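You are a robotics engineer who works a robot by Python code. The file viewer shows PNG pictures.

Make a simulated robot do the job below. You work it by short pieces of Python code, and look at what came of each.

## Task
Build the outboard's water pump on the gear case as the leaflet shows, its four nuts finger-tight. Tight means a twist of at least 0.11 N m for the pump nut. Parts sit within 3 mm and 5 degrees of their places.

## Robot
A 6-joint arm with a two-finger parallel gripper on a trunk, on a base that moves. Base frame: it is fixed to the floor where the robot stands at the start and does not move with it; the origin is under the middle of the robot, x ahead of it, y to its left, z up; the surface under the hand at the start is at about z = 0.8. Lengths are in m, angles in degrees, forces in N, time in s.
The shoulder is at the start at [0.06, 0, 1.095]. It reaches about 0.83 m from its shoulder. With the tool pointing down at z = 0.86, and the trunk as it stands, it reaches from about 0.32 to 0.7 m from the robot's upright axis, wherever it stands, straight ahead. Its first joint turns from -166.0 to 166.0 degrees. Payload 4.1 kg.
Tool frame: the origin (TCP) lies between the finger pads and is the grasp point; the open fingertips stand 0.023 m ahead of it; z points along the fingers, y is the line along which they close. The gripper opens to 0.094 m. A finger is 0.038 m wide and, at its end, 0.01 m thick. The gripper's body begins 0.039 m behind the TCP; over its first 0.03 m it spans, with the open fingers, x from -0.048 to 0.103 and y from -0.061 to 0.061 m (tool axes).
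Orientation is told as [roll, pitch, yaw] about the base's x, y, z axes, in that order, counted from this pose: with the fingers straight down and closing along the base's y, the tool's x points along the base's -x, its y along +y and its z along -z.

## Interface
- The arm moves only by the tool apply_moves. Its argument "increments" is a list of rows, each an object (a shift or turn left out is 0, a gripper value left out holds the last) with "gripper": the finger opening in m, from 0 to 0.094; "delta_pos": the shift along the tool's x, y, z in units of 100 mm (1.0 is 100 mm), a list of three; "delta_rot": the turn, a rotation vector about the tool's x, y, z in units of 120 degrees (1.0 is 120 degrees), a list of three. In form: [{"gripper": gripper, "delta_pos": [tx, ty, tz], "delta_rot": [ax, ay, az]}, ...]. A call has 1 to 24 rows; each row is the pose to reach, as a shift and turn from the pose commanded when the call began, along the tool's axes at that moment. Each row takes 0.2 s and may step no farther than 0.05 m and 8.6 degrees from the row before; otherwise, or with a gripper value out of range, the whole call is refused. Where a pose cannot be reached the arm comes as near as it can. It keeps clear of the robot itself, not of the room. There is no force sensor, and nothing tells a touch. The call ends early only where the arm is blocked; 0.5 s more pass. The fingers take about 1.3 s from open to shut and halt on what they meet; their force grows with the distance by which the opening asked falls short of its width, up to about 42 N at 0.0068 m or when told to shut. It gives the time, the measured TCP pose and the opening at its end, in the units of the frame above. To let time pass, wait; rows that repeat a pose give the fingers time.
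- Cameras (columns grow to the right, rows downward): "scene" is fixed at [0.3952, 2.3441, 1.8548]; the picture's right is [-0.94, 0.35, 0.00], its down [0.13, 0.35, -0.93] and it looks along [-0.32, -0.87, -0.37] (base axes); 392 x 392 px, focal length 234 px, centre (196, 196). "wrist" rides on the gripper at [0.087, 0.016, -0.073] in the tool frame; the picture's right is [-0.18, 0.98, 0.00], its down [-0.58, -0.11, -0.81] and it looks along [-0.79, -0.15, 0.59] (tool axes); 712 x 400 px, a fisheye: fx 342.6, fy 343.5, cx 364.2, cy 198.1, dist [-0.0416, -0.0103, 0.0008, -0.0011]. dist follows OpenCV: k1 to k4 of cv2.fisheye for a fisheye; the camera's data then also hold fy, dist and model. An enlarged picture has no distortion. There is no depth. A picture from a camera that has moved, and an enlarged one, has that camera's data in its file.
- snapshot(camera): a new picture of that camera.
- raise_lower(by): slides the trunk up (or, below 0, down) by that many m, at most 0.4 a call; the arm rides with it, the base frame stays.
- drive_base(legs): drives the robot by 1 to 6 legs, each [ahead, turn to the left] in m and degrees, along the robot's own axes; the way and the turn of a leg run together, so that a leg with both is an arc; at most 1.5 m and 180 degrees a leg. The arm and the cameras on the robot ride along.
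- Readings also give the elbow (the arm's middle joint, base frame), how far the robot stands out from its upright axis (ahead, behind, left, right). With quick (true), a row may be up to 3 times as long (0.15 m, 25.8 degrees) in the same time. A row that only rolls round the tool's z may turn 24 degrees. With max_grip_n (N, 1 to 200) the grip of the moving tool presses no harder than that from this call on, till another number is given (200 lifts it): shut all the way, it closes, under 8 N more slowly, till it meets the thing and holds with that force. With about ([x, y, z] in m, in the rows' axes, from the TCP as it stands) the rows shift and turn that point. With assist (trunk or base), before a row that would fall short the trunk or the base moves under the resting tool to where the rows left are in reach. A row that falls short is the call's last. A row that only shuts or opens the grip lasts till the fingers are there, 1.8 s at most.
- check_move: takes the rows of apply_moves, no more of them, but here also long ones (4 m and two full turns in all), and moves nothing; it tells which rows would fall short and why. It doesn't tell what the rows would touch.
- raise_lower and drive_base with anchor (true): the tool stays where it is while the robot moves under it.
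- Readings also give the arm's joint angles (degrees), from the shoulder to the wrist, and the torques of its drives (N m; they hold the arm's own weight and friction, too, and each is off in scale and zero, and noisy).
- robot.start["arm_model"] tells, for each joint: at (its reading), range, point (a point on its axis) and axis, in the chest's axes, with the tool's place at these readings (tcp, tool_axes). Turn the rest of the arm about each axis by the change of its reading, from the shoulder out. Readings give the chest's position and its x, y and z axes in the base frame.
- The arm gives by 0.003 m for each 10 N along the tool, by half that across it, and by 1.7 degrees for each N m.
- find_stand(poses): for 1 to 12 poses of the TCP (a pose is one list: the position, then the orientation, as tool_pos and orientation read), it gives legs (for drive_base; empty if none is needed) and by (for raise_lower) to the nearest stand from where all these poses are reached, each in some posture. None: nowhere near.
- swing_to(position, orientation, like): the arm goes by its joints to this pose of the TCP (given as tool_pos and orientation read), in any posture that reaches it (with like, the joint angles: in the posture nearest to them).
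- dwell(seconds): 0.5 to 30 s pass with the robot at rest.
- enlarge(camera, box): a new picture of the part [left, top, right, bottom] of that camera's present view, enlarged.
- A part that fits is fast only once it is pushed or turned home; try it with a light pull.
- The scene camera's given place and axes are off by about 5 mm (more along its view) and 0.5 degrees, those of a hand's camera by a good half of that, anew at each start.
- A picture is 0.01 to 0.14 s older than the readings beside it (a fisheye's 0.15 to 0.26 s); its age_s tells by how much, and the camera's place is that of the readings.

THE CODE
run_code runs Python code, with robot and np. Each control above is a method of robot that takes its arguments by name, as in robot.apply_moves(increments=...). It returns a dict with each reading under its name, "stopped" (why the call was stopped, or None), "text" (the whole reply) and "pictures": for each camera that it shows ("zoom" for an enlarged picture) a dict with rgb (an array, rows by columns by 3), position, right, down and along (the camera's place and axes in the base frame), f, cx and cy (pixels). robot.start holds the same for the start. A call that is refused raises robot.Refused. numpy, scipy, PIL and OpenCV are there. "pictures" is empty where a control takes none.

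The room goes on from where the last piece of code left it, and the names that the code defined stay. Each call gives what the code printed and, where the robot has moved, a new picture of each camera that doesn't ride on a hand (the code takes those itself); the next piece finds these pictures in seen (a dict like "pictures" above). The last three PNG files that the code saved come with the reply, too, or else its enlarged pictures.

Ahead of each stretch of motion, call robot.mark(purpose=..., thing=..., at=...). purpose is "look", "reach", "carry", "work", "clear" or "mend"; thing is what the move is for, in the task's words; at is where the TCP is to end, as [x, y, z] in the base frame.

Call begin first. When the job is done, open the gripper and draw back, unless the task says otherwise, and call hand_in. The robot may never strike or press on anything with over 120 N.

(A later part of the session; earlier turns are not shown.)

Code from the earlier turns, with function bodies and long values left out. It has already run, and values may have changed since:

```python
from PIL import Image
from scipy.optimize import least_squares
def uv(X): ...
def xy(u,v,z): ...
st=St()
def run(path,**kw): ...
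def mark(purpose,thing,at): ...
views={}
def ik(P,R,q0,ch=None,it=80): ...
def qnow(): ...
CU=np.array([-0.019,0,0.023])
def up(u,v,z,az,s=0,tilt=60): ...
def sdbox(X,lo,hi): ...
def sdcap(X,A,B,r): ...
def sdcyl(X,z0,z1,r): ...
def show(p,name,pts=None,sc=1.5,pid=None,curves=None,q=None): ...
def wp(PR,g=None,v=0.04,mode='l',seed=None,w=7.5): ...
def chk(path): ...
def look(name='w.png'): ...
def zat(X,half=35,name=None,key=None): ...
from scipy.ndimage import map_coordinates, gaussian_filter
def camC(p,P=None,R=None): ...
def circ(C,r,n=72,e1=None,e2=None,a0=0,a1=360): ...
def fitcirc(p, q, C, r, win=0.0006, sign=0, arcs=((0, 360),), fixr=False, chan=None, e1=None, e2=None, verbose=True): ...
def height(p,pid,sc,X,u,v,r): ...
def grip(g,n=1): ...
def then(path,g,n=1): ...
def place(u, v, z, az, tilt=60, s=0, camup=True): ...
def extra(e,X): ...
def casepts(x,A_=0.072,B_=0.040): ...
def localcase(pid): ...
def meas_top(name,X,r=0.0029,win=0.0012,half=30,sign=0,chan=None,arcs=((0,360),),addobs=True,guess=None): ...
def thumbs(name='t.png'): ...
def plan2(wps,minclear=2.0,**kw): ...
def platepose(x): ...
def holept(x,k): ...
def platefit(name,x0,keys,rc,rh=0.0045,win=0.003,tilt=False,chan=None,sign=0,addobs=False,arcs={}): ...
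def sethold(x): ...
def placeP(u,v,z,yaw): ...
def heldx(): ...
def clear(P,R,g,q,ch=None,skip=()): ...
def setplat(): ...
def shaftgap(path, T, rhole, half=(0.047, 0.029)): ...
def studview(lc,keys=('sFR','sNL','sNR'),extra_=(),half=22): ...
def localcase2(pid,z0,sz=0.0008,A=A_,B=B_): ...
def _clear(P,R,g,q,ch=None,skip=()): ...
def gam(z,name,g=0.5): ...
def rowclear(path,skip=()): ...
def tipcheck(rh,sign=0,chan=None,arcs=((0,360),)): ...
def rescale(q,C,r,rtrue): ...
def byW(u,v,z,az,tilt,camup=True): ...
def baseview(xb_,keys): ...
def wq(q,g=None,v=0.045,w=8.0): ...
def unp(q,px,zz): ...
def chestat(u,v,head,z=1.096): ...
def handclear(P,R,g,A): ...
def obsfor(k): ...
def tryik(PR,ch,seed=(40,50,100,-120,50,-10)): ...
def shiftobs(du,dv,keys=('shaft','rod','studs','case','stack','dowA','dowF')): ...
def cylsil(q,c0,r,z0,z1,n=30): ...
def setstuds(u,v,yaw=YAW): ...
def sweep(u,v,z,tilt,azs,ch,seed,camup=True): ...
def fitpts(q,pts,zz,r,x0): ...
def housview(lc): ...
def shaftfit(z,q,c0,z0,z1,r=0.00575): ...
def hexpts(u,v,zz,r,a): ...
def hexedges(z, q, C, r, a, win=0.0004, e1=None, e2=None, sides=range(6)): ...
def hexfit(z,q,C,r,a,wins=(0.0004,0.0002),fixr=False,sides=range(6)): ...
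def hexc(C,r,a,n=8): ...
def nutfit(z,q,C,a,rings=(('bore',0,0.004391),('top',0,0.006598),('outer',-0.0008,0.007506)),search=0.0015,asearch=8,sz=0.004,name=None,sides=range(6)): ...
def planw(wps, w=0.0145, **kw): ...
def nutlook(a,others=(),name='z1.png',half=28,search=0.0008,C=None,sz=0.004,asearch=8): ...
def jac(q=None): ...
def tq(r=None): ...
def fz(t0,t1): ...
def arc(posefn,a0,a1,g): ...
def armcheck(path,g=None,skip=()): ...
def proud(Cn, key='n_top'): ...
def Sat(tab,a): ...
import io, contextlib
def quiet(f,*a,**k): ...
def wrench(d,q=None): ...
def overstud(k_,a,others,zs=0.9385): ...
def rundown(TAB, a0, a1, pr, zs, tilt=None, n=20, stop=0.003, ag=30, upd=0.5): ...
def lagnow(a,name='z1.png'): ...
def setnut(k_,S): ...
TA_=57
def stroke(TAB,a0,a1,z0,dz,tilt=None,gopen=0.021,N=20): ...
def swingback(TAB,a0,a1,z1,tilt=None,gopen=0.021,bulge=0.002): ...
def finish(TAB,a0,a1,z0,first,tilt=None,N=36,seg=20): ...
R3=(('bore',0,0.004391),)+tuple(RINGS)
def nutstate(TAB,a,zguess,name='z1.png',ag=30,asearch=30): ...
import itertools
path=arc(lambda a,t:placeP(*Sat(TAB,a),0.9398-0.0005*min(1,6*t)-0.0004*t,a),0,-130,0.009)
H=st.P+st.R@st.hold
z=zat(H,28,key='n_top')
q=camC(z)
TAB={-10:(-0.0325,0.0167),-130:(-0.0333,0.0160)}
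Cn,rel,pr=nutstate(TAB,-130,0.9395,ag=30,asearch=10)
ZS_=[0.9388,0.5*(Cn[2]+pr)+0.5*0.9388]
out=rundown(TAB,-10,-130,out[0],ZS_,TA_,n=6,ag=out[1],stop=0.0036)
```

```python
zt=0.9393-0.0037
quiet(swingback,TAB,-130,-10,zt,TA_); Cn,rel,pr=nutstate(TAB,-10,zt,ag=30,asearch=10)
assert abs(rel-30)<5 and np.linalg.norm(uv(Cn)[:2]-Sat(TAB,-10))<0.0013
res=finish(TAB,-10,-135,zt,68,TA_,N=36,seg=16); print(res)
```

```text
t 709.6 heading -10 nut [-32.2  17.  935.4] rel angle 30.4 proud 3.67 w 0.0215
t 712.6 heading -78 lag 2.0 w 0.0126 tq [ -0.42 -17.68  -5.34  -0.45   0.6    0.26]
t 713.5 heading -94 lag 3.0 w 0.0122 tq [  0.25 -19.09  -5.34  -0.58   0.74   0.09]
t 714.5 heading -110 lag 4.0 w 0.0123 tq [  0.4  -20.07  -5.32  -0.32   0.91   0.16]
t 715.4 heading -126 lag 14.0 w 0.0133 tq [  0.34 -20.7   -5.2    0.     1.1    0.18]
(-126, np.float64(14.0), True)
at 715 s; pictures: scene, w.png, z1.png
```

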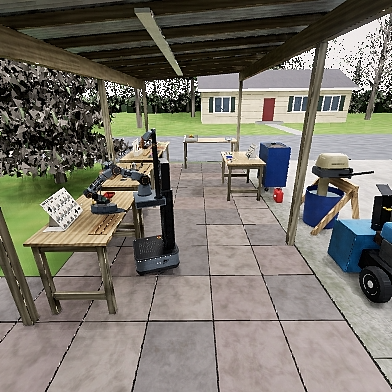

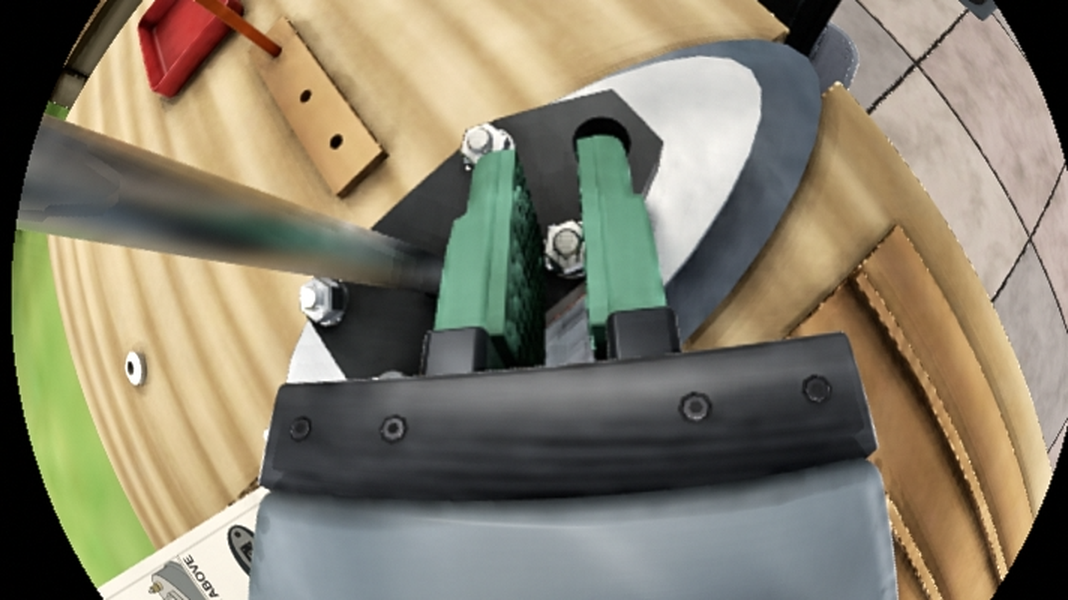

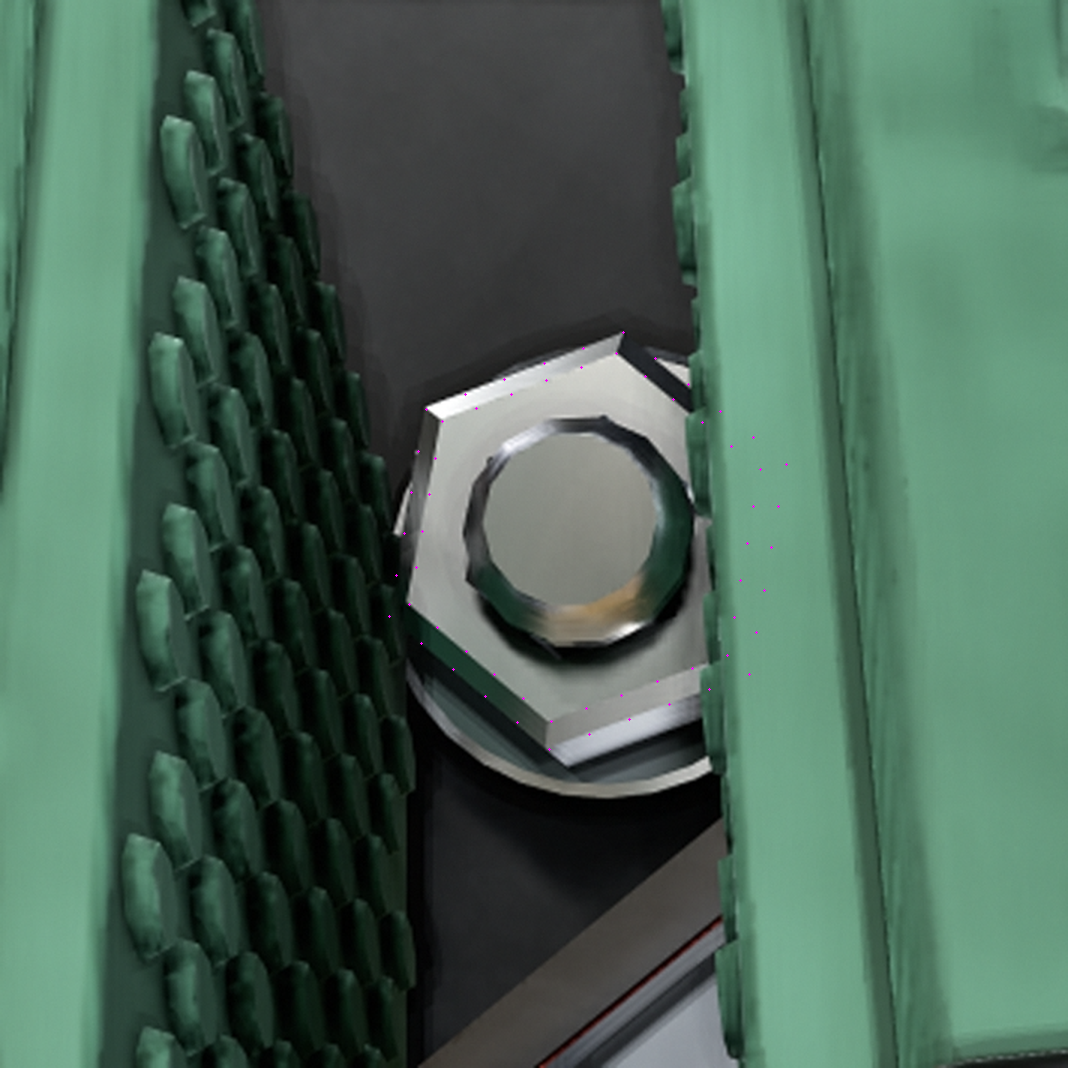

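```python
setnut('sNL',(-0.0327,0.0166))
print(list(views.keys()))
import os; print(sorted(os.listdir('.'))[:100])
```

```text
['L_studs', 'L_plates', 'L_far', 'fL', 'fR', 'B_studs', 'brass_pre', 'f45', 'brass_grip', 'rod1', 'rod1s', 'rod1n', 'rod2', 'tmp', 'rod3', 'y_pre', 'y_base', 'y_grip', 'y_rod', 'y_in', 'g_pre', 'g_top', 'g_right', 'g_nuts', 'sv_sFR', 'sv_sNL', 'sv_sNR', 'b1_pre', 'b1_dow', 'b1_grip', 'b1_top', 'b1_low', 'b1_rel', 'b1_press', 'nutB_1', 'b2_pre', 'b2_grip', 'nutB_2', 'b2_rel', 'd2_pre', 'imp_1', 'd2_grip', 'd2_hole', 'h_aR', 'h_fR', 'h_fM', 'h_c', 'd2_in', 'd1_pre', 'imp_2', 'd1_grip', 'tmp2', 'h_aL', 'h_fL', 'd1_in', 'h_aM', 'imp_pre', 'imp_grip', 'imp_top', 'imp_in', 'cup_pre', 'cup_low', 'cup_grip', 'cup_top', 'cup_mid', 'cup_in', 'cup_rel', 'hous_pre', 'hous_top', 'hv_aR', 'hv_c', 'hv_aL', 'nutA_0', 'nutA_pre', 'nutA_low', 'nutA_grip', 'n_top', 'farD', 'farC', 'farB', 'n_pre', 'n_grip', 'B_new']
['.link', '.mark', '.new', '.shown', 'a.png', 'leaf.png', 'now.json', 'pics', 'printed.txt', 's.png', 's0.png', 't.png', 'w.png', 'w0.png', 'z0.png', 'z1.png', 'z2.png', 'z3.png']
at 715 s; pictures: none, as the robot has not moved
```

View leaf.png

```text
The path leaf.png is not an absolute path, it should start with `/`. Maybe you meant /leaf.png?
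```

```python
print(os.getcwd()); print(len(os.listdir('pics')), sorted(os.listdir('pics'))[:12])
im=Image.open('leaf.png'); print(im.size); im.save('a.png')
```

```text
/workdir/runs/start0
1712 ['000_scene.json', '000_scene.png', '000_wrist.json', '000_wrist.png', '001_scene.json', '001_scene.png', '002_zoom.json', '002_zoom.png', '003_zoom.json', '003_zoom.png', '004_wrist.json', '004_wrist.png']
(2100, 1400)
at 715 s; pictures: none, as the robot has not moved
```

View /workdir/runs/start0/leaf.png

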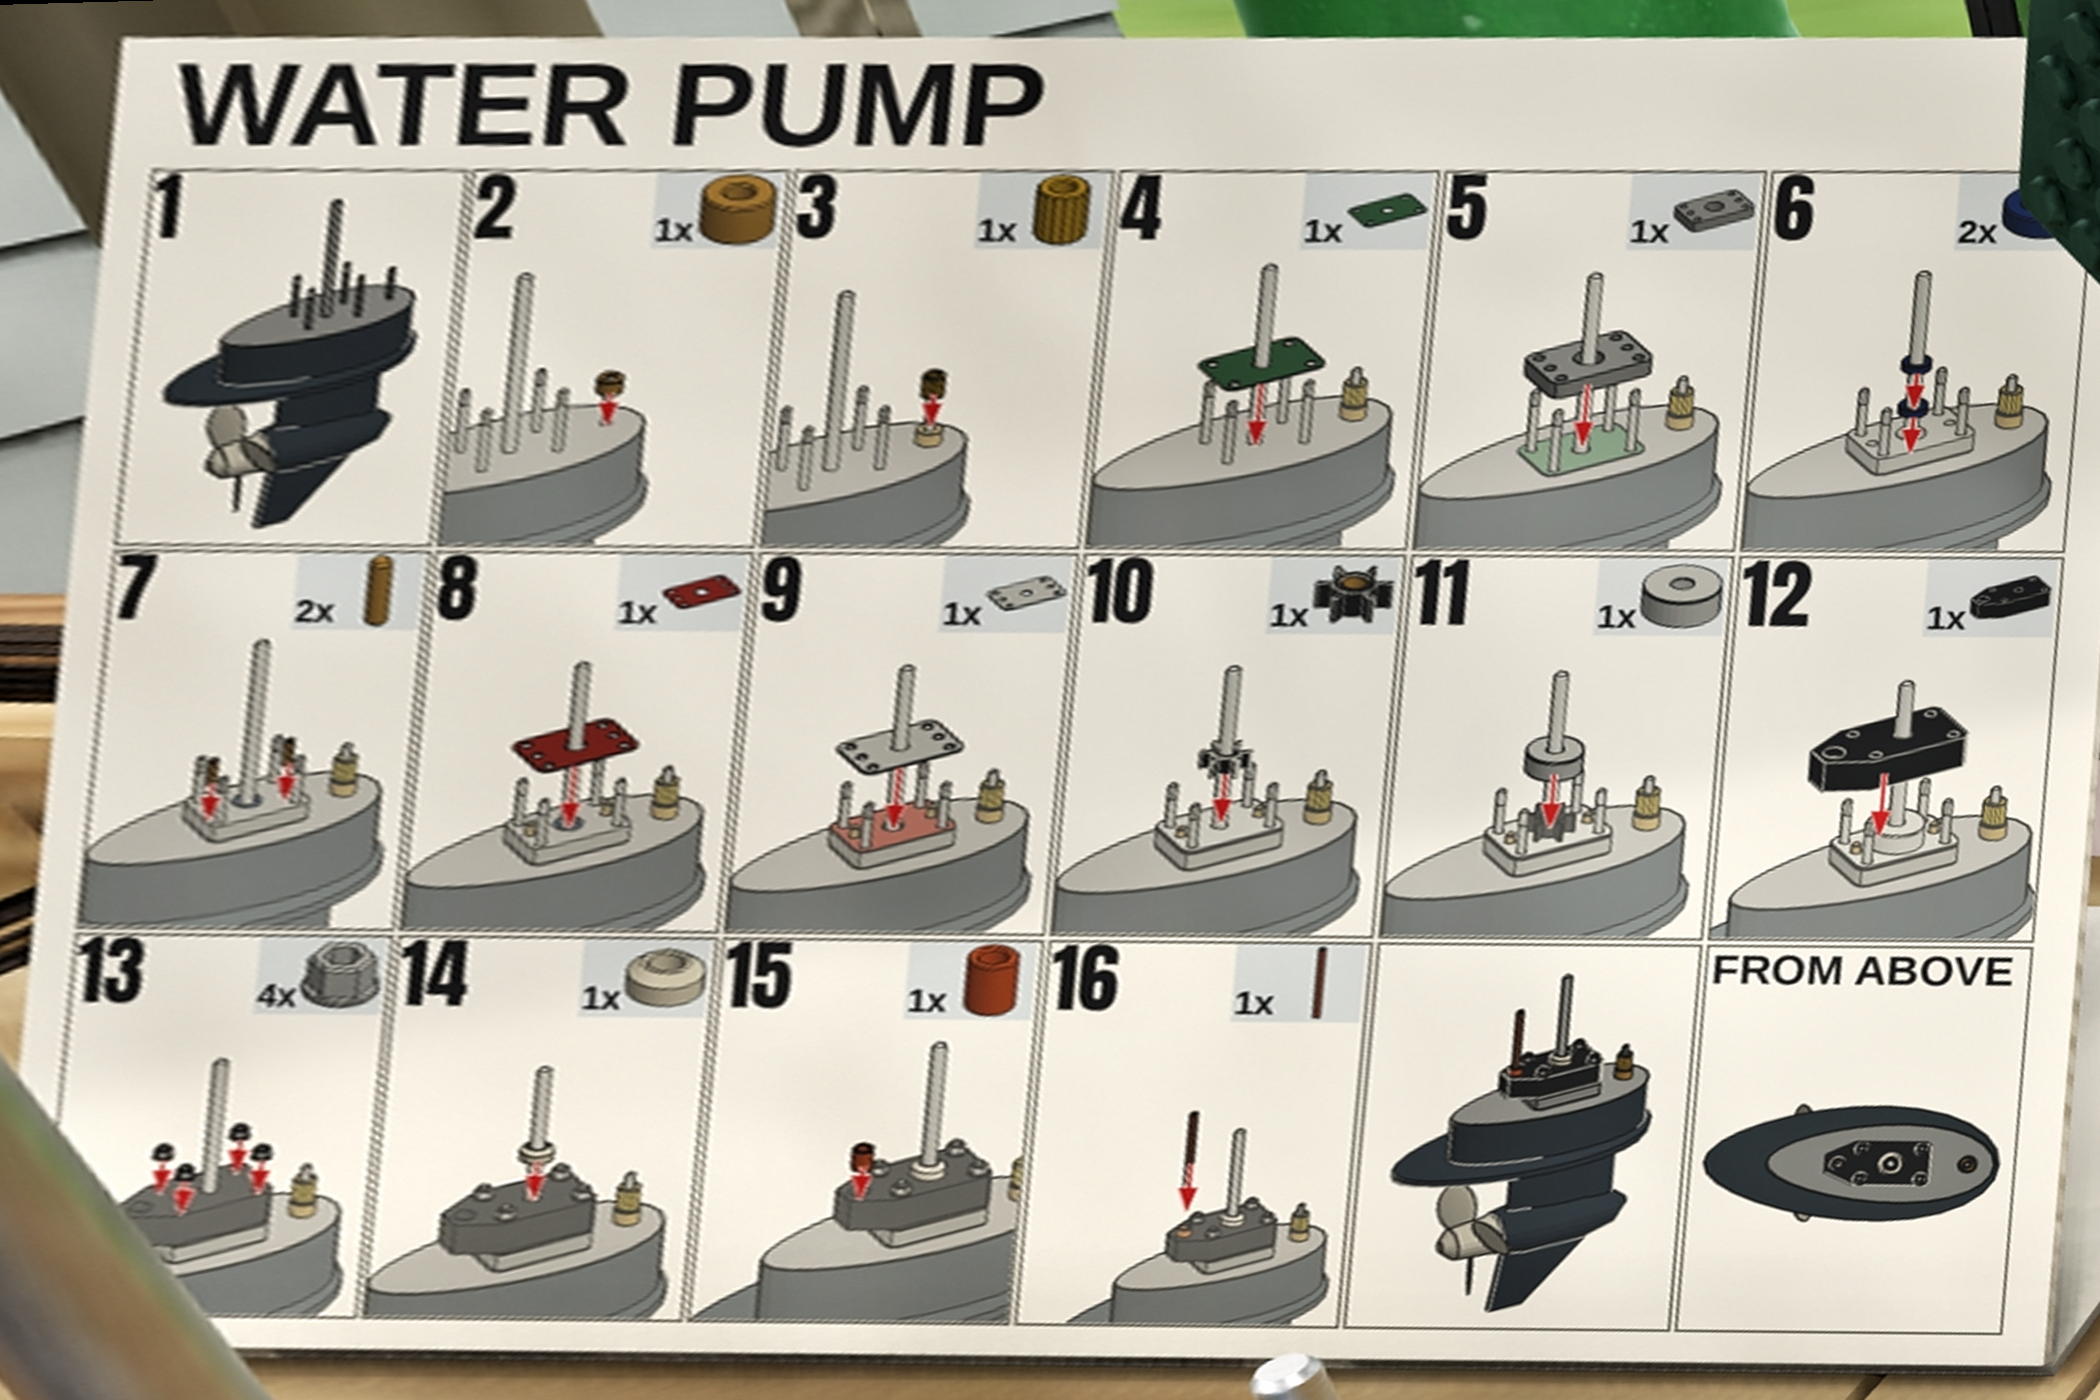

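```python
im=Image.open('leaf.png')
a=im.crop((1120,1090,1340,1310)).resize((880,880),Image.BICUBIC); b=im.crop((1460,950,1680,1170)).resize((880,880),Image.BICUBIC)
o=Image.new('RGB',(1760,880)); o.paste(a,(0,0)); o.paste(b,(880,0)); o.save('a.png')
a=im.crop((560,935,720,1095)).resize((640,640),Image.BICUBIC); b=im.crop((880,935,1040,1095)).resize((640,640),Image.BICUBIC); c=im.crop((820,1110,980,1270)).resize((640,640),Image.BICUBIC)
o=Image.new('RGB',(1920,640)); o.paste(a,(0,0)); o.paste(b,(640,0)); o.paste(c,(1280,0)); o.save('z2.png')
H=xy(-0.0616,-0.0036,0.9265); z=zat(H,35,name='z1.png')
```

```text
at 715 s; pictures: a.png, z2.png, z1.png
```

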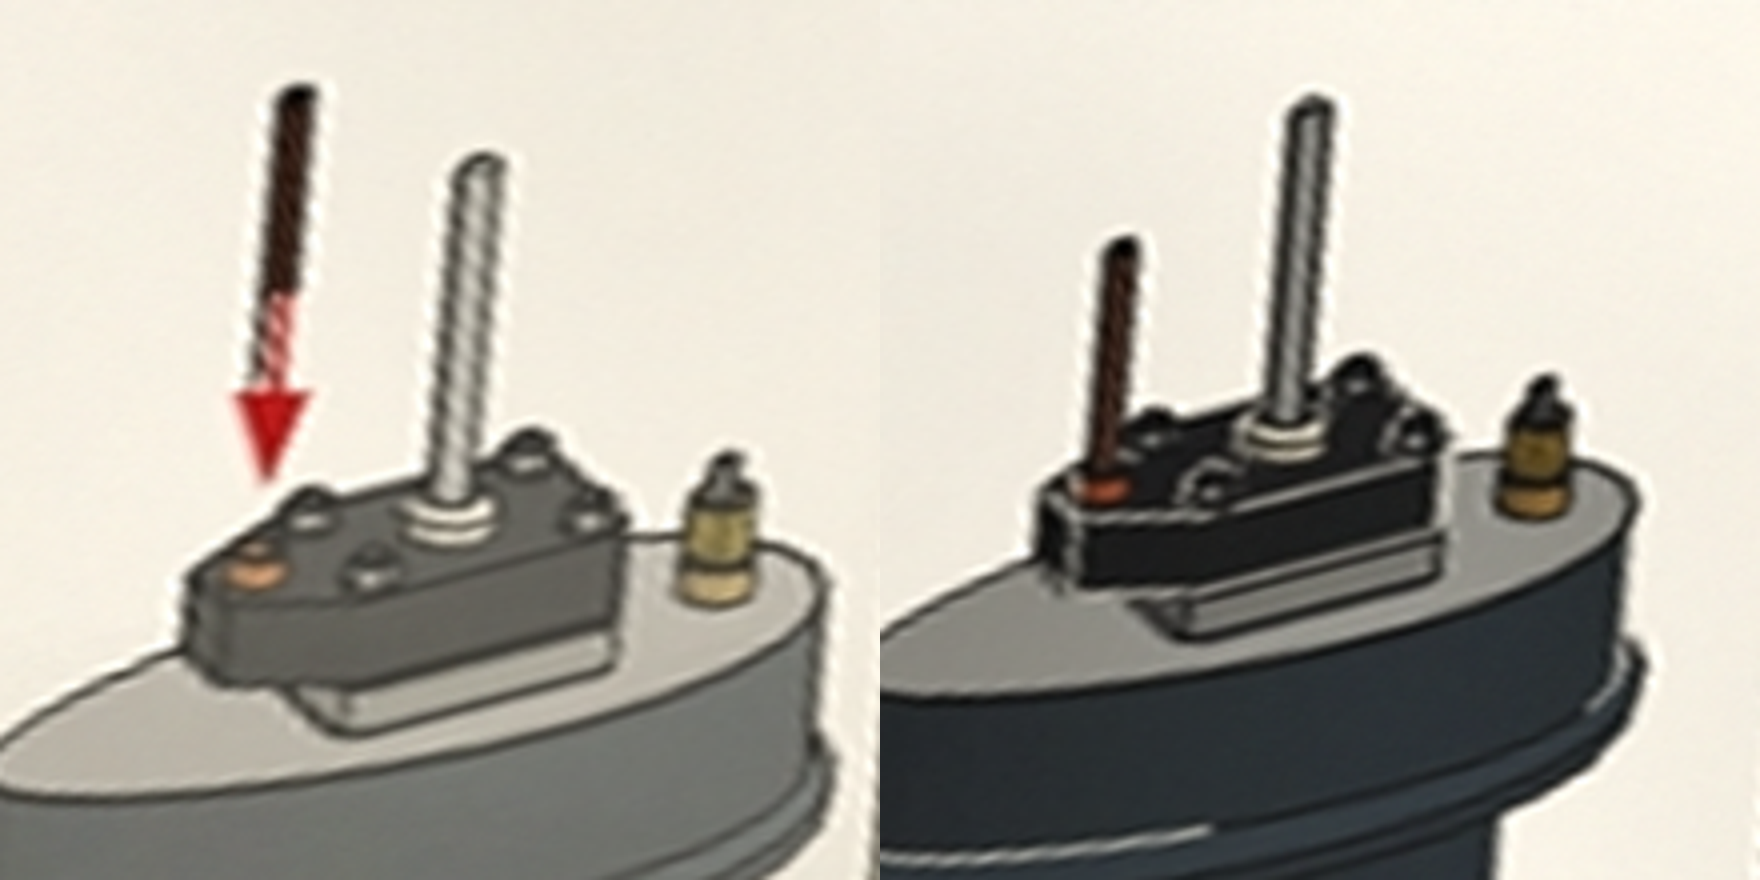

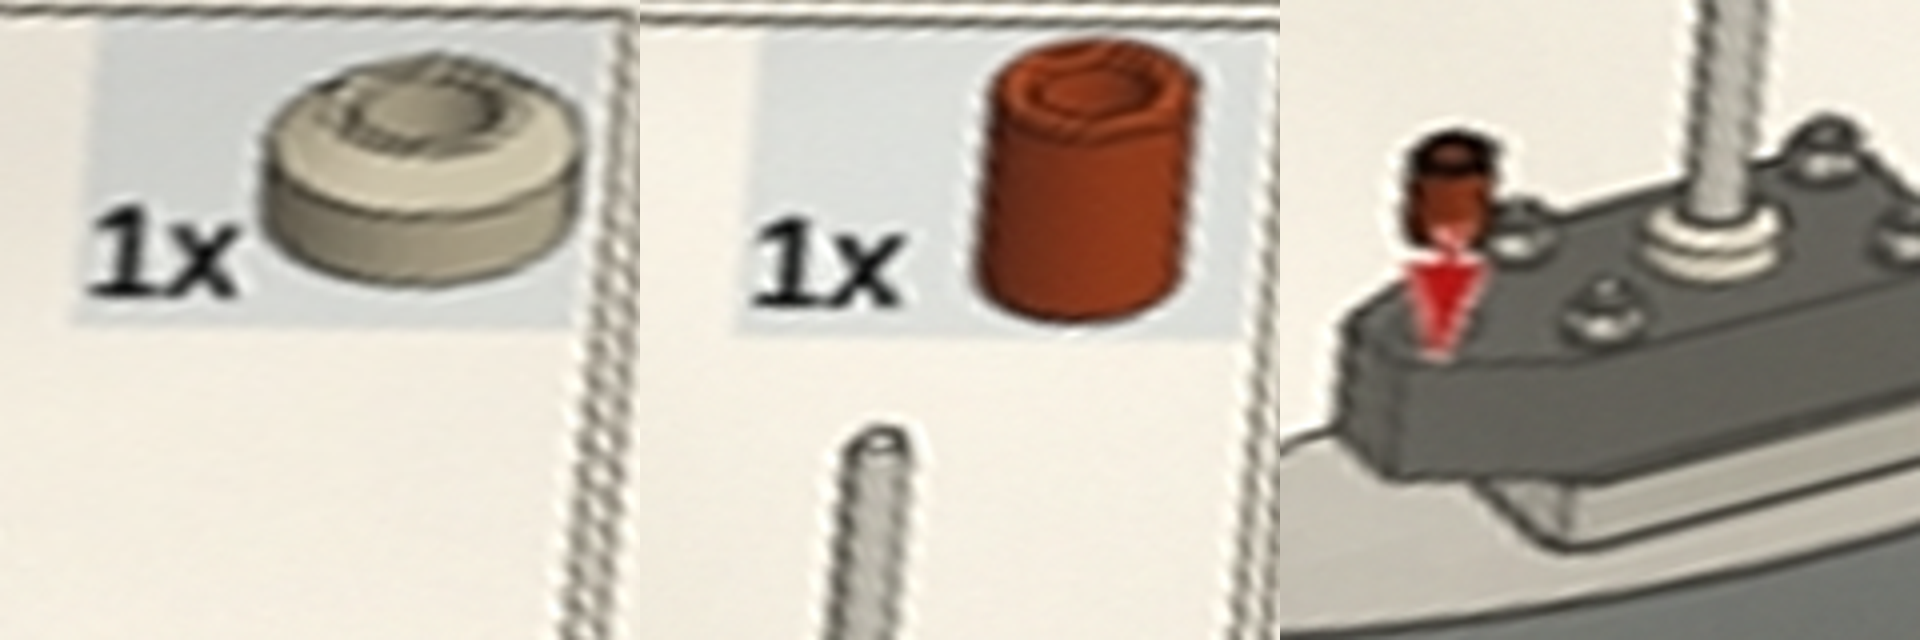

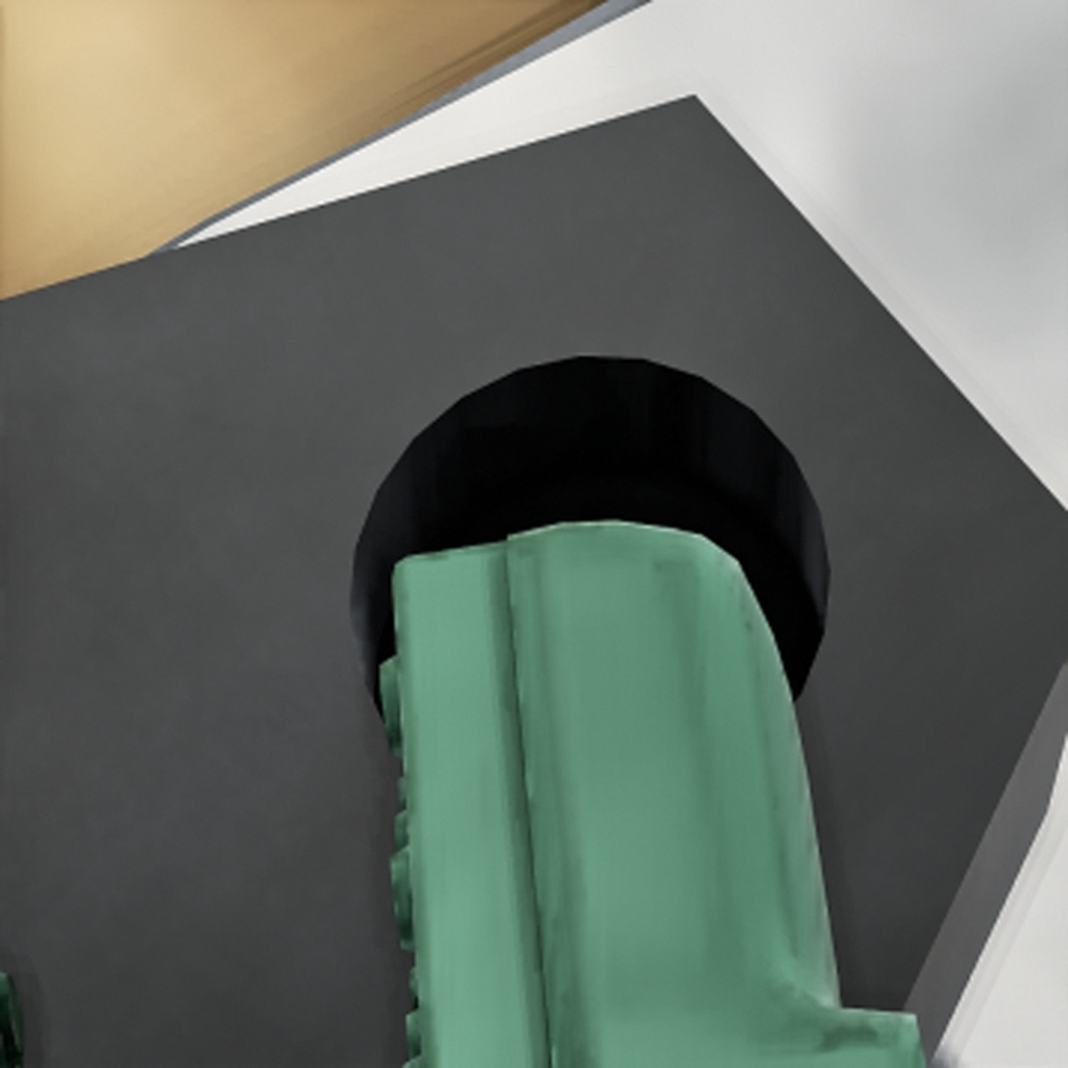

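```python
q=camC(z); Ch,rh=fitcirc(z,q,xy(-0.0612,-0.003,0.9265),0.009,win=0.002,sign=1,arcs=((-126-105,-126+105),))
g_=z['rgb'].astype(float); g_=gaussian_filter(g_,(1.5,1.5,0)); im=np.clip(g_/30,0,1)**0.8*255
zz=dict(z); zz['rgb']=im.astype(np.uint8)
show(zz,'z1.png',q=q,curves=[circ(Ch,rh,60)]+[circ(Ch-[0,0,d],rh,40) for d in (0.012,0.016,0.020)])
```

```text
circle [-61.63  -2.04 926.5 ] dia 17.79 n 70 mad mm 0.023
at 715 s; pictures: z1.png
```

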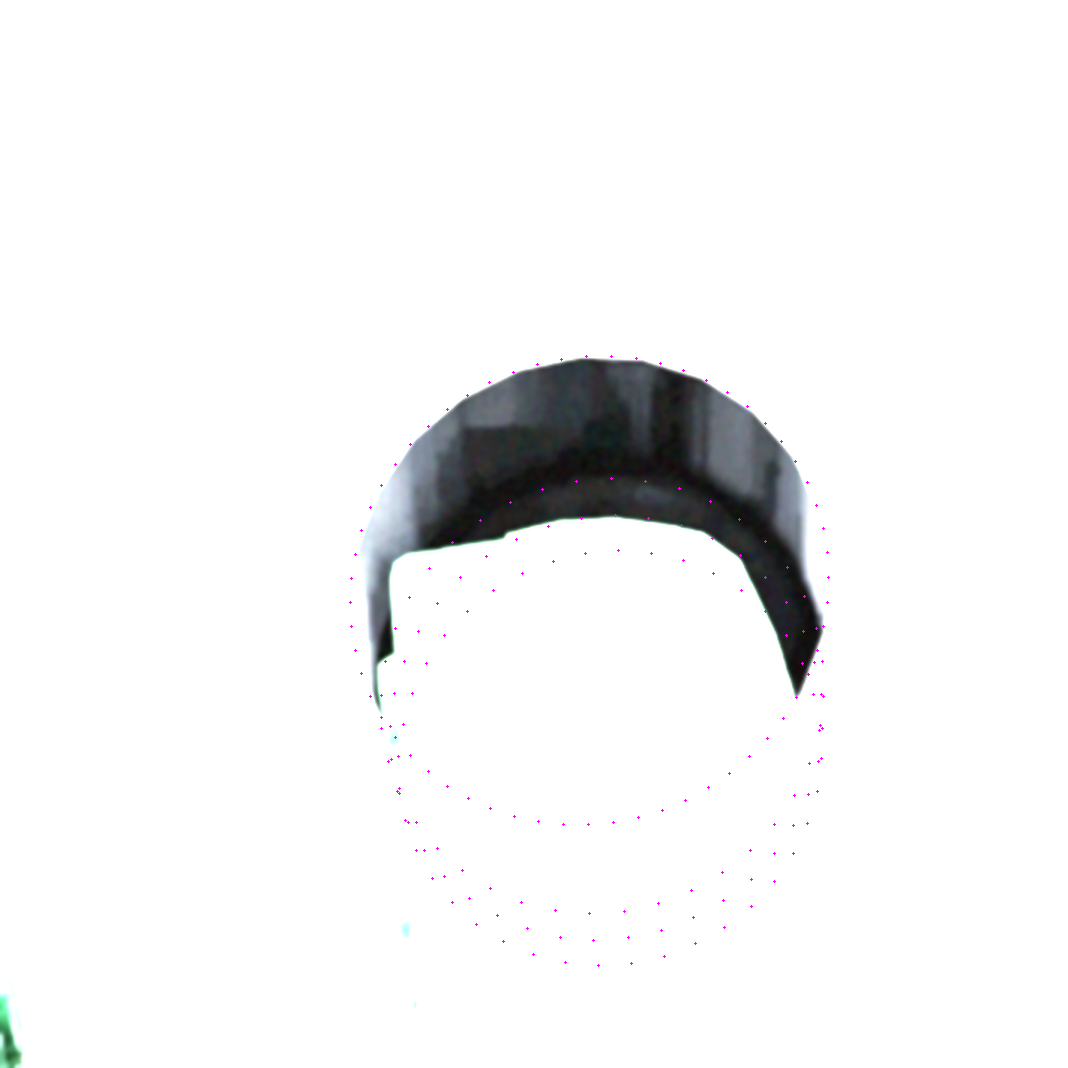

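```python
Pa,Ra=st.P.copy(),st.R.copy(); cW=np.array([0.3046,-0.177,0.811]); AW=-30
def tryplan(wps,label='',g0=0.021,**kw):
    buf=io.StringIO(); path=None
    with contextlib.redirect_stdout(buf):
        try: path=plan2(wps,start=(st.P,st.R,g0,qnow()),minclear=-100,**kw)
        except AssertionError as e: print('range',e)
    t=buf.getvalue(); print(label,'MISS' if 'miss' in t else '',len(path) if path else None,t.split('range')[1].replace('\n',' ')); return path
for AW in (-30,-45):
  # A: over the shaft
  tryplan([wp((Pa+[0,0,0.022],Ra),g=0.021,v=0.012),wp(up(-0.03,0.03,1.085,-100,0,58),g=0.045,v=0.04),wp(up(0.10,-0.10,1.06,-60,0,60),v=0.04,mode='j'),wp(up(cW[0]-0.01,cW[1],0.875,AW,0,60),v=0.045,mode='j'),wp(up(cW[0],cW[1],0.834,AW,0,60),v=0.025)],f'A {AW}',skip=('sNL',))
  # B: round the aft and right
  for u1,v1,a1 in ((-0.06,-0.03,-50),(-0.055,-0.05,-40)):
    tryplan([wp((Pa+[0,0,0.022],Ra),g=0.021,v=0.012),wp(up(-0.055,0.01,0.965,-85,0,58),g=0.03,v=0.04),wp(up(u1,v1,0.965,a1,0,59),g=0.045,v=0.04),wp(up(0.03,-0.15,0.965,-30,0,60),v=0.04,mode='j'),wp(up(cW[0]-0.02,cW[1],0.885,AW,0,60),v=0.045,mode='j'),wp(up(cW[0],cW[1],0.834,AW,0,60),v=0.025)],f'B {AW} {u1} {v1}',skip=('sNL',))
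```

```text
A -30  21  [ -21.   30.   61. -102.   32.  -58.] [ 11.  72.  96. -18. 110. -17.]   clear [('finger', 'shaft', -0.3, 2), ('tip', 'shaft', 2.9, 2), ('tip', 'hous', 6.6, 0), ('block', 'shaft', 13.0, 2), ('body', 'shaft', 16.9, 0)] 
B -30 -0.06 -0.03  27  [ -28.   21.   61. -116.   32.  -55.] [ 11.  72. 134. -18. 106. -17.]   clear [('wrist', 'shaft', -1.5, 19), ('tip', 'hous', 6.5, 0), ('finger', 'shaft', 7.5, 2), ('fore', 'shaft', 9.4, 19), ('body', 'shaft', 9.7, 14)] 
B -30 -0.055 -0.05  27  [ -27.   20.   61. -115.   32.  -55.] [ 11.  72. 135. -18. 106. -17.]   clear [('wrist', 'shaft', -0.9, 19), ('tip', 'hous', 6.6, 0), ('finger', 'shaft', 7.6, 2), ('fore', 'shaft', 10.0, 19), ('tip', 'shaft', 10.8, 2)] 
A -45  21  [-21.  30.  46. -81.  46. -68.] [  8.  79.  95. -18. 110. -17.]   clear [('finger', 'shaft', -0.3, 2), ('tip', 'shaft', 2.9, 2), ('tip', 'hous', 6.6, 0), ('block', 'shaft', 13.0, 2), ('body', 'shaft', 16.9, 0)] 
B -45 -0.06 -0.03  27  [ -28.   22.   46. -114.   45.  -68.] [  8.  79. 133. -18. 106. -17.]   clear [('wrist', 'shaft', -11.3, 19), ('fore', 'shaft', -0.6, 19), ('tip', 'hous', 6.6, 0), ('finger', 'shaft', 7.6, 2), ('tip', 'shaft', 10.8, 2)] 
B -45 -0.055 -0.05  28  [ -27.   20.   46. -113.   45.  -68.] [  8.  79. 135. -18. 106. -17.]   clear [('wrist', 'shaft', -9.1, 20), ('fore', 'shaft', 1.0, 20), ('tip', 'hous', 6.5, 0), ('finger', 'shaft', 7.5, 2), ('tip', 'shaft', 10.7, 2)]
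at 715 s; pictures: none, as the robot has not moved
```

```python
for AW in (0,-10,-20,-30,-40):
    P,R=up(cW[0],cW[1],0.8035,AW,0,60); q_,e=ik(P,R,np.array([11,72,61,-102,32,-58.]),None,200); print(AW,q_.round(0),round(e*1000,1),_clear(P,R,0.045,q_,None,('white',))[:5])
for AW in (-20,):
  for zc,(u2,v2,z2,a2) in itertools.product((1.085,1.10),((0.10,-0.10,1.07,-60),(0.12,-0.14,1.06,-45),(0.16,-0.16,1.02,-35))):
    tryplan([wp((Pa+[0,0,0.020],Ra),g=0.021,v=0.012),wp(up(-0.045,0.025,0.98,-118,0,57),g=0.021,v=0.035),wp(up(-0.035,0.015,zc,-95,0,58),g=0.045,v=0.04),wp(up(u2,v2,z2,a2,0,60),v=0.045,mode='j'),wp(up(cW[0]-0.01,cW[1],0.875,AW,0,60),v=0.045,mode='j'),wp(up(cW[0],cW[1],0.834,AW,0,60),v=0.025)],f'A {AW} {zc} {u2}',skip=('sNL',))
  for (u1,v1,a1),(u2,v2,z2,a2) in itertools.product(((-0.06,-0.04,-40),),((0.03,-0.16,0.975,-15),(0.05,-0.19,0.99,-20))):
    tryplan([wp((Pa+[0,0,0.020],Ra),g=0.021,v=0.012),wp(up(-0.058,0.015,0.965,-90,0,58),g=0.021,v=0.04),wp(up(u1,v1,0.965,a1,0,59),g=0.045,v=0.04),wp(up(u2,v2,z2,a2,0,60),v=0.04,mode='j'),wp(up(cW[0]-0.02,cW[1],0.885,AW,0,60),v=0.045,mode='j'),wp(up(cW[0],cW[1],0.834,AW,0,60),v=0.025)],f'B {AW} {u2} {v2}',skip=('sNL',))
```

```text
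0 [  19.   72.   68. -164.   21.    3.] 72.8 [(5.7, 'tip', 'bench'), (11.6, 'bump', 'bench'), (26.1, 'body', 'bench'), (77.1, 'fore', 'tube'), (81.1, 'wrist', 'tube')]
-10 [  16.   73.   67. -152.   21.  -21.] 0.0 [(5.7, 'tip', 'bench'), (11.6, 'bump', 'bench'), (26.1, 'body', 'bench'), (76.1, 'wrist', 'case'), (85.4, 'elbow', 'shaft')]
-20 [  14.   74.   63. -125.   25.  -40.] 0.0 [(5.7, 'tip', 'bench'), (11.6, 'bump', 'bench'), (26.1, 'body', 'bench'), (56.3, 'wrist', 'case'), (64.8, 'elbow', 'shaft')]
-30 [  11.   77.   57. -104.   32.  -53.] 0.0 [(5.7, 'tip', 'bench'), (11.6, 'bump', 'bench'), (26.1, 'body', 'bench'), (43.4, 'wrist', 'case'), (45.1, 'elbow', 'shaft')]
-40 [  9.  81.  48. -88.  41. -63.] 0.0 [(5.7, 'tip', 'bench'), (11.6, 'bump', 'bench'), (26.1, 'body', 'bench'), (27.9, 'elbow', 'shaft'), (38.8, 'wrist', 'case')]
A -20 1.085 0.1  21  [ -22.   29.   67. -123.   25.  -59.] [ 14.  70.  95. -18. 107. -17.]   clear [('tip', 'hous', 6.6, 0), ('tip', 'shaft', 7.7, 5), ('finger', 'shaft', 9.9, 3), ('block', 'shaft', 15.2, 0), ('body', 'shaft', 16.9, 0)] 
A -20 1.085 0.12  23  [ -22.   25.   67. -123.   25.  -59.] [ 14.  70. 105. -18. 107. -17.]   clear [('tip', 'hous', 6.4, 0), ('tip', 'shaft', 7.4, 5), ('finger', 'shaft', 9.5, 3), ('block', 'shaft', 15.2, 0), ('body', 'shaft', 16.9, 0)] 
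A -20 1.085 0.16  23  [ -22.   30.   67. -123.   25.  -53.] [ 14.  70. 104. -18. 107. -17.]   clear [('tip', 'hous', 6.5, 0), ('tip', 'shaft', 7.5, 5), ('finger', 'shaft', 9.6, 3), ('block', 'shaft', 15.2, 0), ('body', 'shaft', 16.9, 0)] 
A -20 1.1 0.1  21  [ -22.   29.   67. -123.   25.  -59.] [ 14.  70.  95. -18. 108. -17.]   clear [('tip', 'hous', 6.6, 0), ('finger', 'shaft', 9.8, 3), ('tip', 'shaft', 10.6, 4), ('block', 'shaft', 15.2, 0), ('body', 'shaft', 16.9, 0)] 
A -20 1.1 0.12  23  [ -22.   25.   67. -123.   25.  -59.] [ 14.  70. 105. -18. 108. -17.]   clear [('tip', 'hous', 6.4, 0), ('finger', 'shaft', 9.5, 3), ('tip', 'shaft', 10.8, 5), ('block', 'shaft', 15.2, 0), ('body', 'shaft', 16.9, 0)] 
A -20 1.1 0.16  23  [ -22.   30.   67. -123.   25.  -53.] [ 14.  70. 104. -18. 108. -17.]   clear [('tip', 'hous', 6.5, 0), ('finger', 'shaft', 9.7, 3), ('tip', 'shaft', 11.0, 4), ('block', 'shaft', 15.2, 0), ('body', 'shaft', 16.9, 0)] 
B -20 0.03 -0.16  29  [ -28.   16.   67. -143.   25.  -42.] [ 14.  70. 140. -18. 106. -17.]   clear [('tip', 'hous', 6.6, 0), ('finger', 'shaft', 11.0, 0), ('tip', 'shaft', 14.4, 1), ('block', 'shaft', 15.2, 0), ('body', 'shaft', 16.9, 0)] 
B -20 0.05 -0.19  29  [ -28.   16.   67. -138.   25.  -42.] [ 14.  70. 136. -18. 106. -17.]   clear [('tip', 'hous', 6.5, 0), ('finger', 'shaft', 11.0, 0), ('tip', 'shaft', 14.3, 1), ('body', 'shaft', 14.6, 15), ('block', 'shaft', 15.2, 0)]
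at 715 s; pictures: none, as the robot has not moved
```

```python
mark('clear','pump nut',st.P); r=run(grip(0.021))
Cn,rel,pr=nutstate(TAB,-126,0.9352,ag=44,asearch=10,name='z2.png')
AW=-22
wps=[wp((Pa+[0,0,0.020],Ra),g=0.021,v=0.012),wp(up(-0.047,0.026,0.98,-116,0,57),g=0.021,v=0.035),wp(up(-0.042,0.020,1.105,-95,0,58),g=0.045,v=0.04),wp(up(0.10,-0.10,1.075,-60,0,60),v=0.043,mode='j',w=7),wp(up(cW[0]-0.01,cW[1],0.878,AW,0,60),v=0.043,mode='j',w=7),wp(up(cW[0],cW[1],0.834,AW,0,60),v=0.025)]
path=plan2(wps,skip=('sNL',),minclear=5)
print([ (uv(p+r_@CU)*1000).round(0).tolist() for p,r_,g_ in path])
mark('reach','white ring',path[-1][0]); r=run(path)
look('w.png'); z=zat(xy(*cW),40,key='w_pre',name='z1.png')
```

```text
t 716.1 uv [-0.0295  0.0225  0.9565] err mm [-1.5 -0.6 -1.9] deg [0.38 0.02 0.26] w 0.0212 stop None
  q [-15.2, 55.4, 0.0, 74.5, -18.2, 104.4, -17.0] tq [0.1, -20.72, 0.09, -5.39, -0.16, 1.09, 0.06] chest [0.0531, -0.0917, 1.0953]
t 716.1 heading -126 nut [-33.3  16.6 935.4] rel angle 44.8 proud 3.87 w 0.0212
22 rows; end q [  13.   70.   66. -118.   26.  -45.] range [ -23.   29.   66. -118.   26.  -59.] [ 13.  70.  95. -18. 108. -17.]
  clear [('tip', 'hous', 6.6, 0), ('finger', 'shaft', 11.0, 0), ('tip', 'shaft', 14.8, 1), ('block', 'shaft', 15.2, 0), ('body', 'shaft', 16.9, 0)]
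[[-33.0, 16.0, 933.0], [-34.0, 16.0, 943.0], [-38.0, 19.0, 959.0], [-44.0, 23.0, 985.0], [-45.0, 24.0, 1021.0], [-44.0, 22.0, 1061.0], [-34.0, 14.0, 1090.0], [-11.0, -4.0, 1097.0], [21.0, -30.0, 1090.0], [50.0, -54.0, 1084.0], [74.0, -76.0, 1080.0], [99.0, -94.0, 1074.0], [131.0, -107.0, 1063.0], [170.0, -116.0, 1044.0], [206.0, -126.0, 1022.0], [238.0, -137.0, 994.0], [263.0, -148.0, 962.0], [282.0, -161.0, 925.0], [292.0, -172.0, 889.0], [299.0, -177.0, 859.0], [303.0, -177.0, 841.0], [305.0, -177.0, 834.0]]
t 721.0 uv [ 0.2932 -0.1721  0.8607] err mm [-1.8  1.  -1.3] deg [ 0.22 -0.06  0.01] w 0.0449 stop None
  q [13.1, 70.1, 0.0, 66.0, -118.4, 26.1, -44.6] tq [-0.16, -24.38, -0.01, -6.24, -0.43, 0.76, 0.04] chest [0.0531, -0.0918, 1.0953]
pid 217 cam-based tool minus cmd mm [-1.2  0.8 -0.8] deg [ 0.13 -0.03 -0.09]
at 721 s; pictures: scene, z2.png, w.png, z1.png
```

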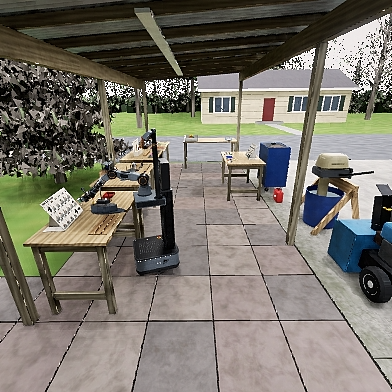

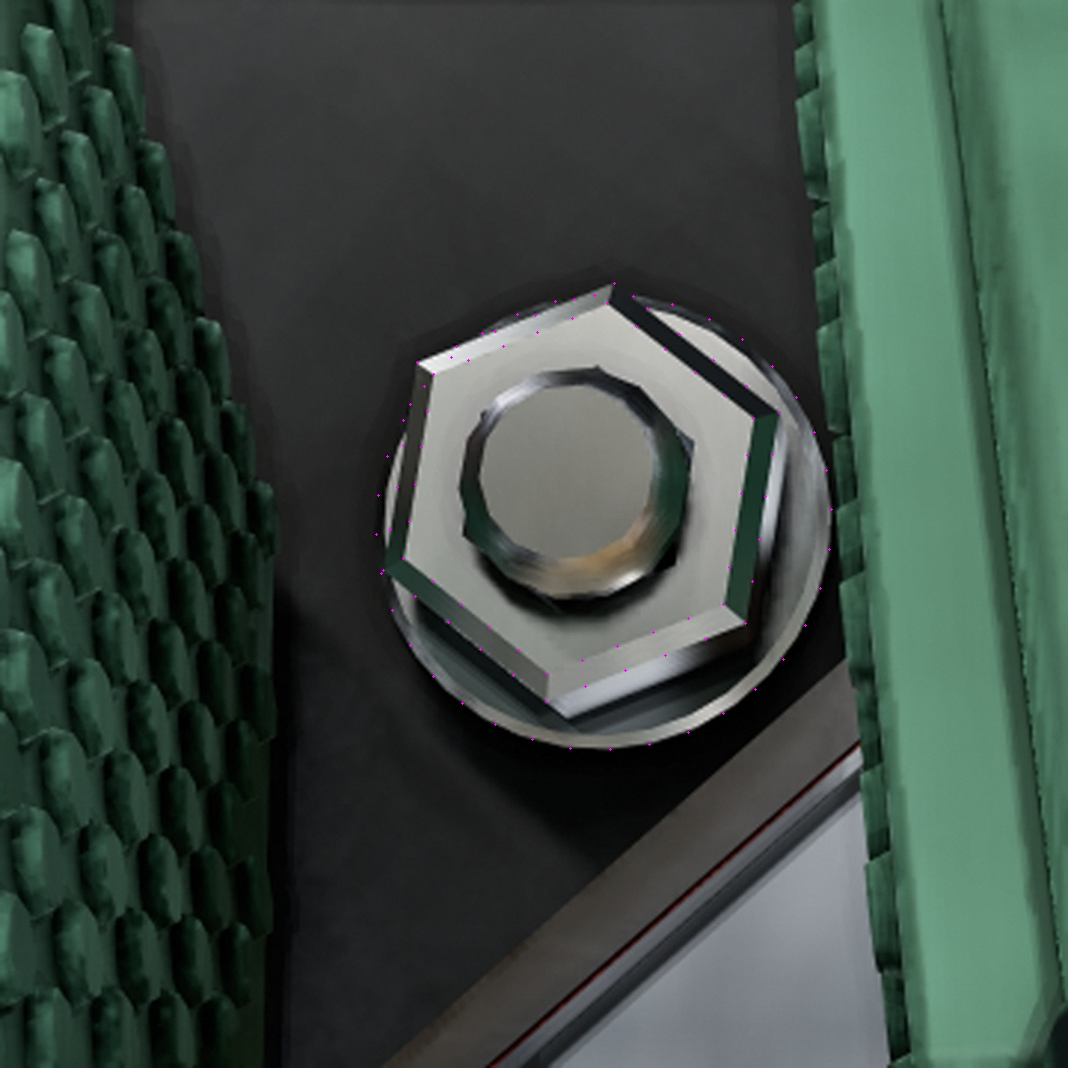

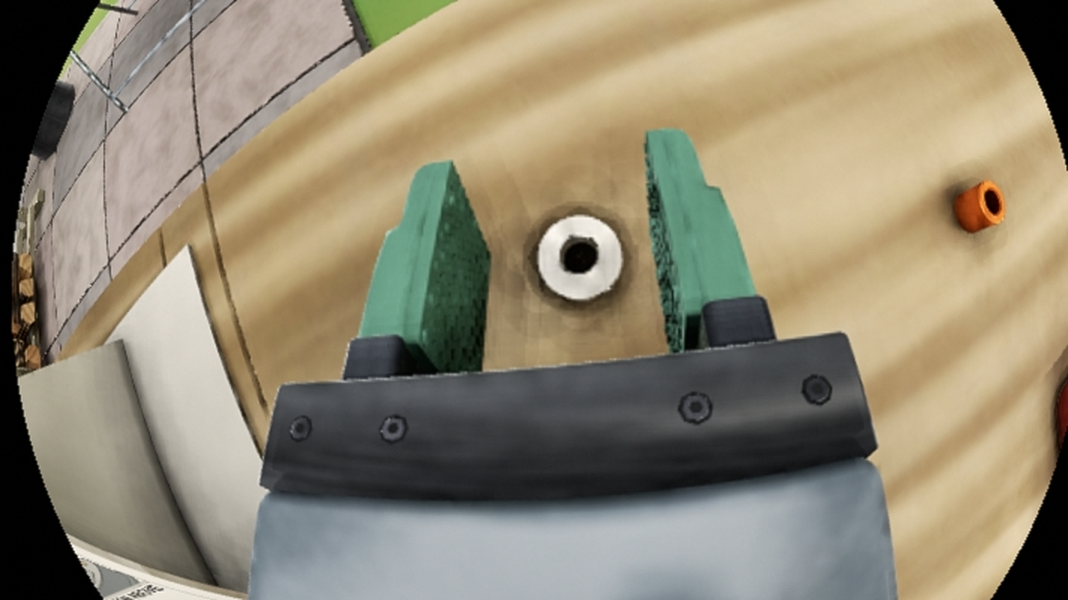

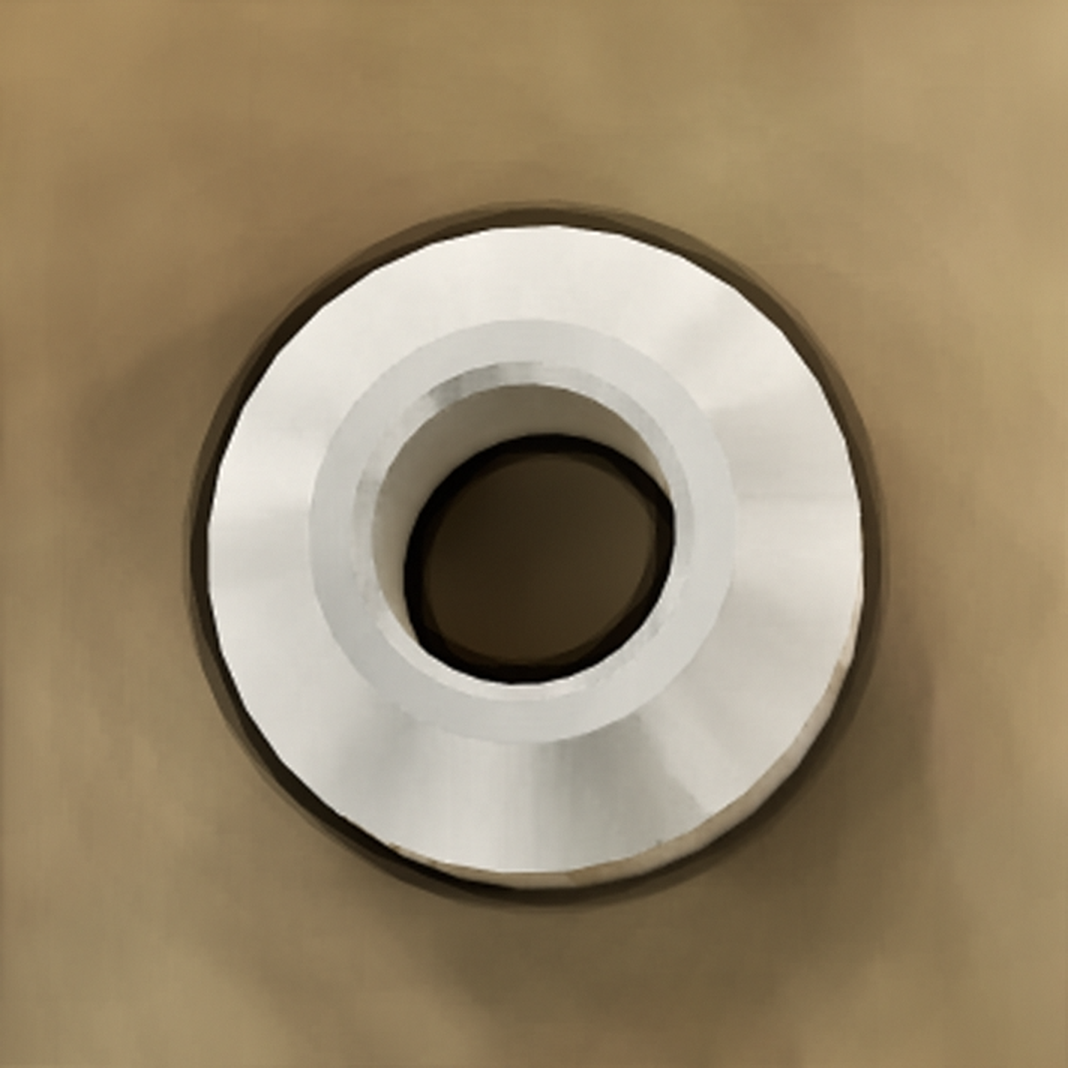

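```python
q=camC(z); k=712/1068
def circ3(q,px,zz):
    X=unp(q,np.array(px)*k,zz); U=np.array([uv(x) for x in X]); s=least_squares(lambda x:(np.hypot(U[:,0]-x[0],U[:,1]-x[1])-x[2])*1e3,[*U[:,:2].mean(0),0.01]); return xy(s.x[0],s.x[1],zz),s.x[2]
out={}
for nm,px,zz,kw in (('outer',[(208,550),(535,226),(862,550),(535,873)],0.809,{}),('top',[(310,532),(522,320),(735,532),(522,743)],0.813,{}),('bore',[(372,533),(523,384),(675,533),(523,684)],0.812,{})):
    C,r_=circ3(q,px,zz); C,r_=fitcirc(z,q,C,r_,win=0.0004,**kw); out[nm]=(C,r_)
C,r_=circ3(q,[(404,575),(420,500),(470,452),(545,434),(620,450),(660,478)],0.8012); Cb,rb=fitcirc(z,q,C,r_,win=0.0003,sign=1,arcs=((AW-40,AW+100),))
cp=q['position']; print(uv(cp))
# heights such that all are coaxial with the bore's foot
for nm,(C,r_) in out.items():
    d=C-cp; t=((Cb-cp)[:2]@d[:2])/(d[:2]@d[:2]); X=cp+t*d; print(nm,(uv(X)*1000).round(2),'dia',round(2000*r_*t,2))
show(z,'z1.png',q=q,curves=[circ(C,r_,48) for C,r_ in out.values()]+[circ(Cb,rb,48)])
zo=zat(xy(0.245,-0.334,0.811),30,key='o_far',name='z2.png')
```

```text
circle [ 306.17 -177.96  809.  ] dia 27.94 n 107 mad mm 0.018
circle [ 306.15 -177.95  813.  ] dia 17.93 n 113 mad mm 0.015
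circle [ 306.2  -177.95  812.  ] dia 12.76 n 119 mad mm 0.011
circle [ 306.31 -177.99  801.2 ] dia 12.82 n 47 mad mm 0.01
[ 0.2718 -0.178   0.9764]
outer [ 306.31 -177.96  808.32] dia 28.05
top [ 306.31 -177.95  812.28] dia 18.01
bore [ 306.31 -177.95  811.51] dia 12.8
at 721 s; pictures: z1.png, z2.png
```

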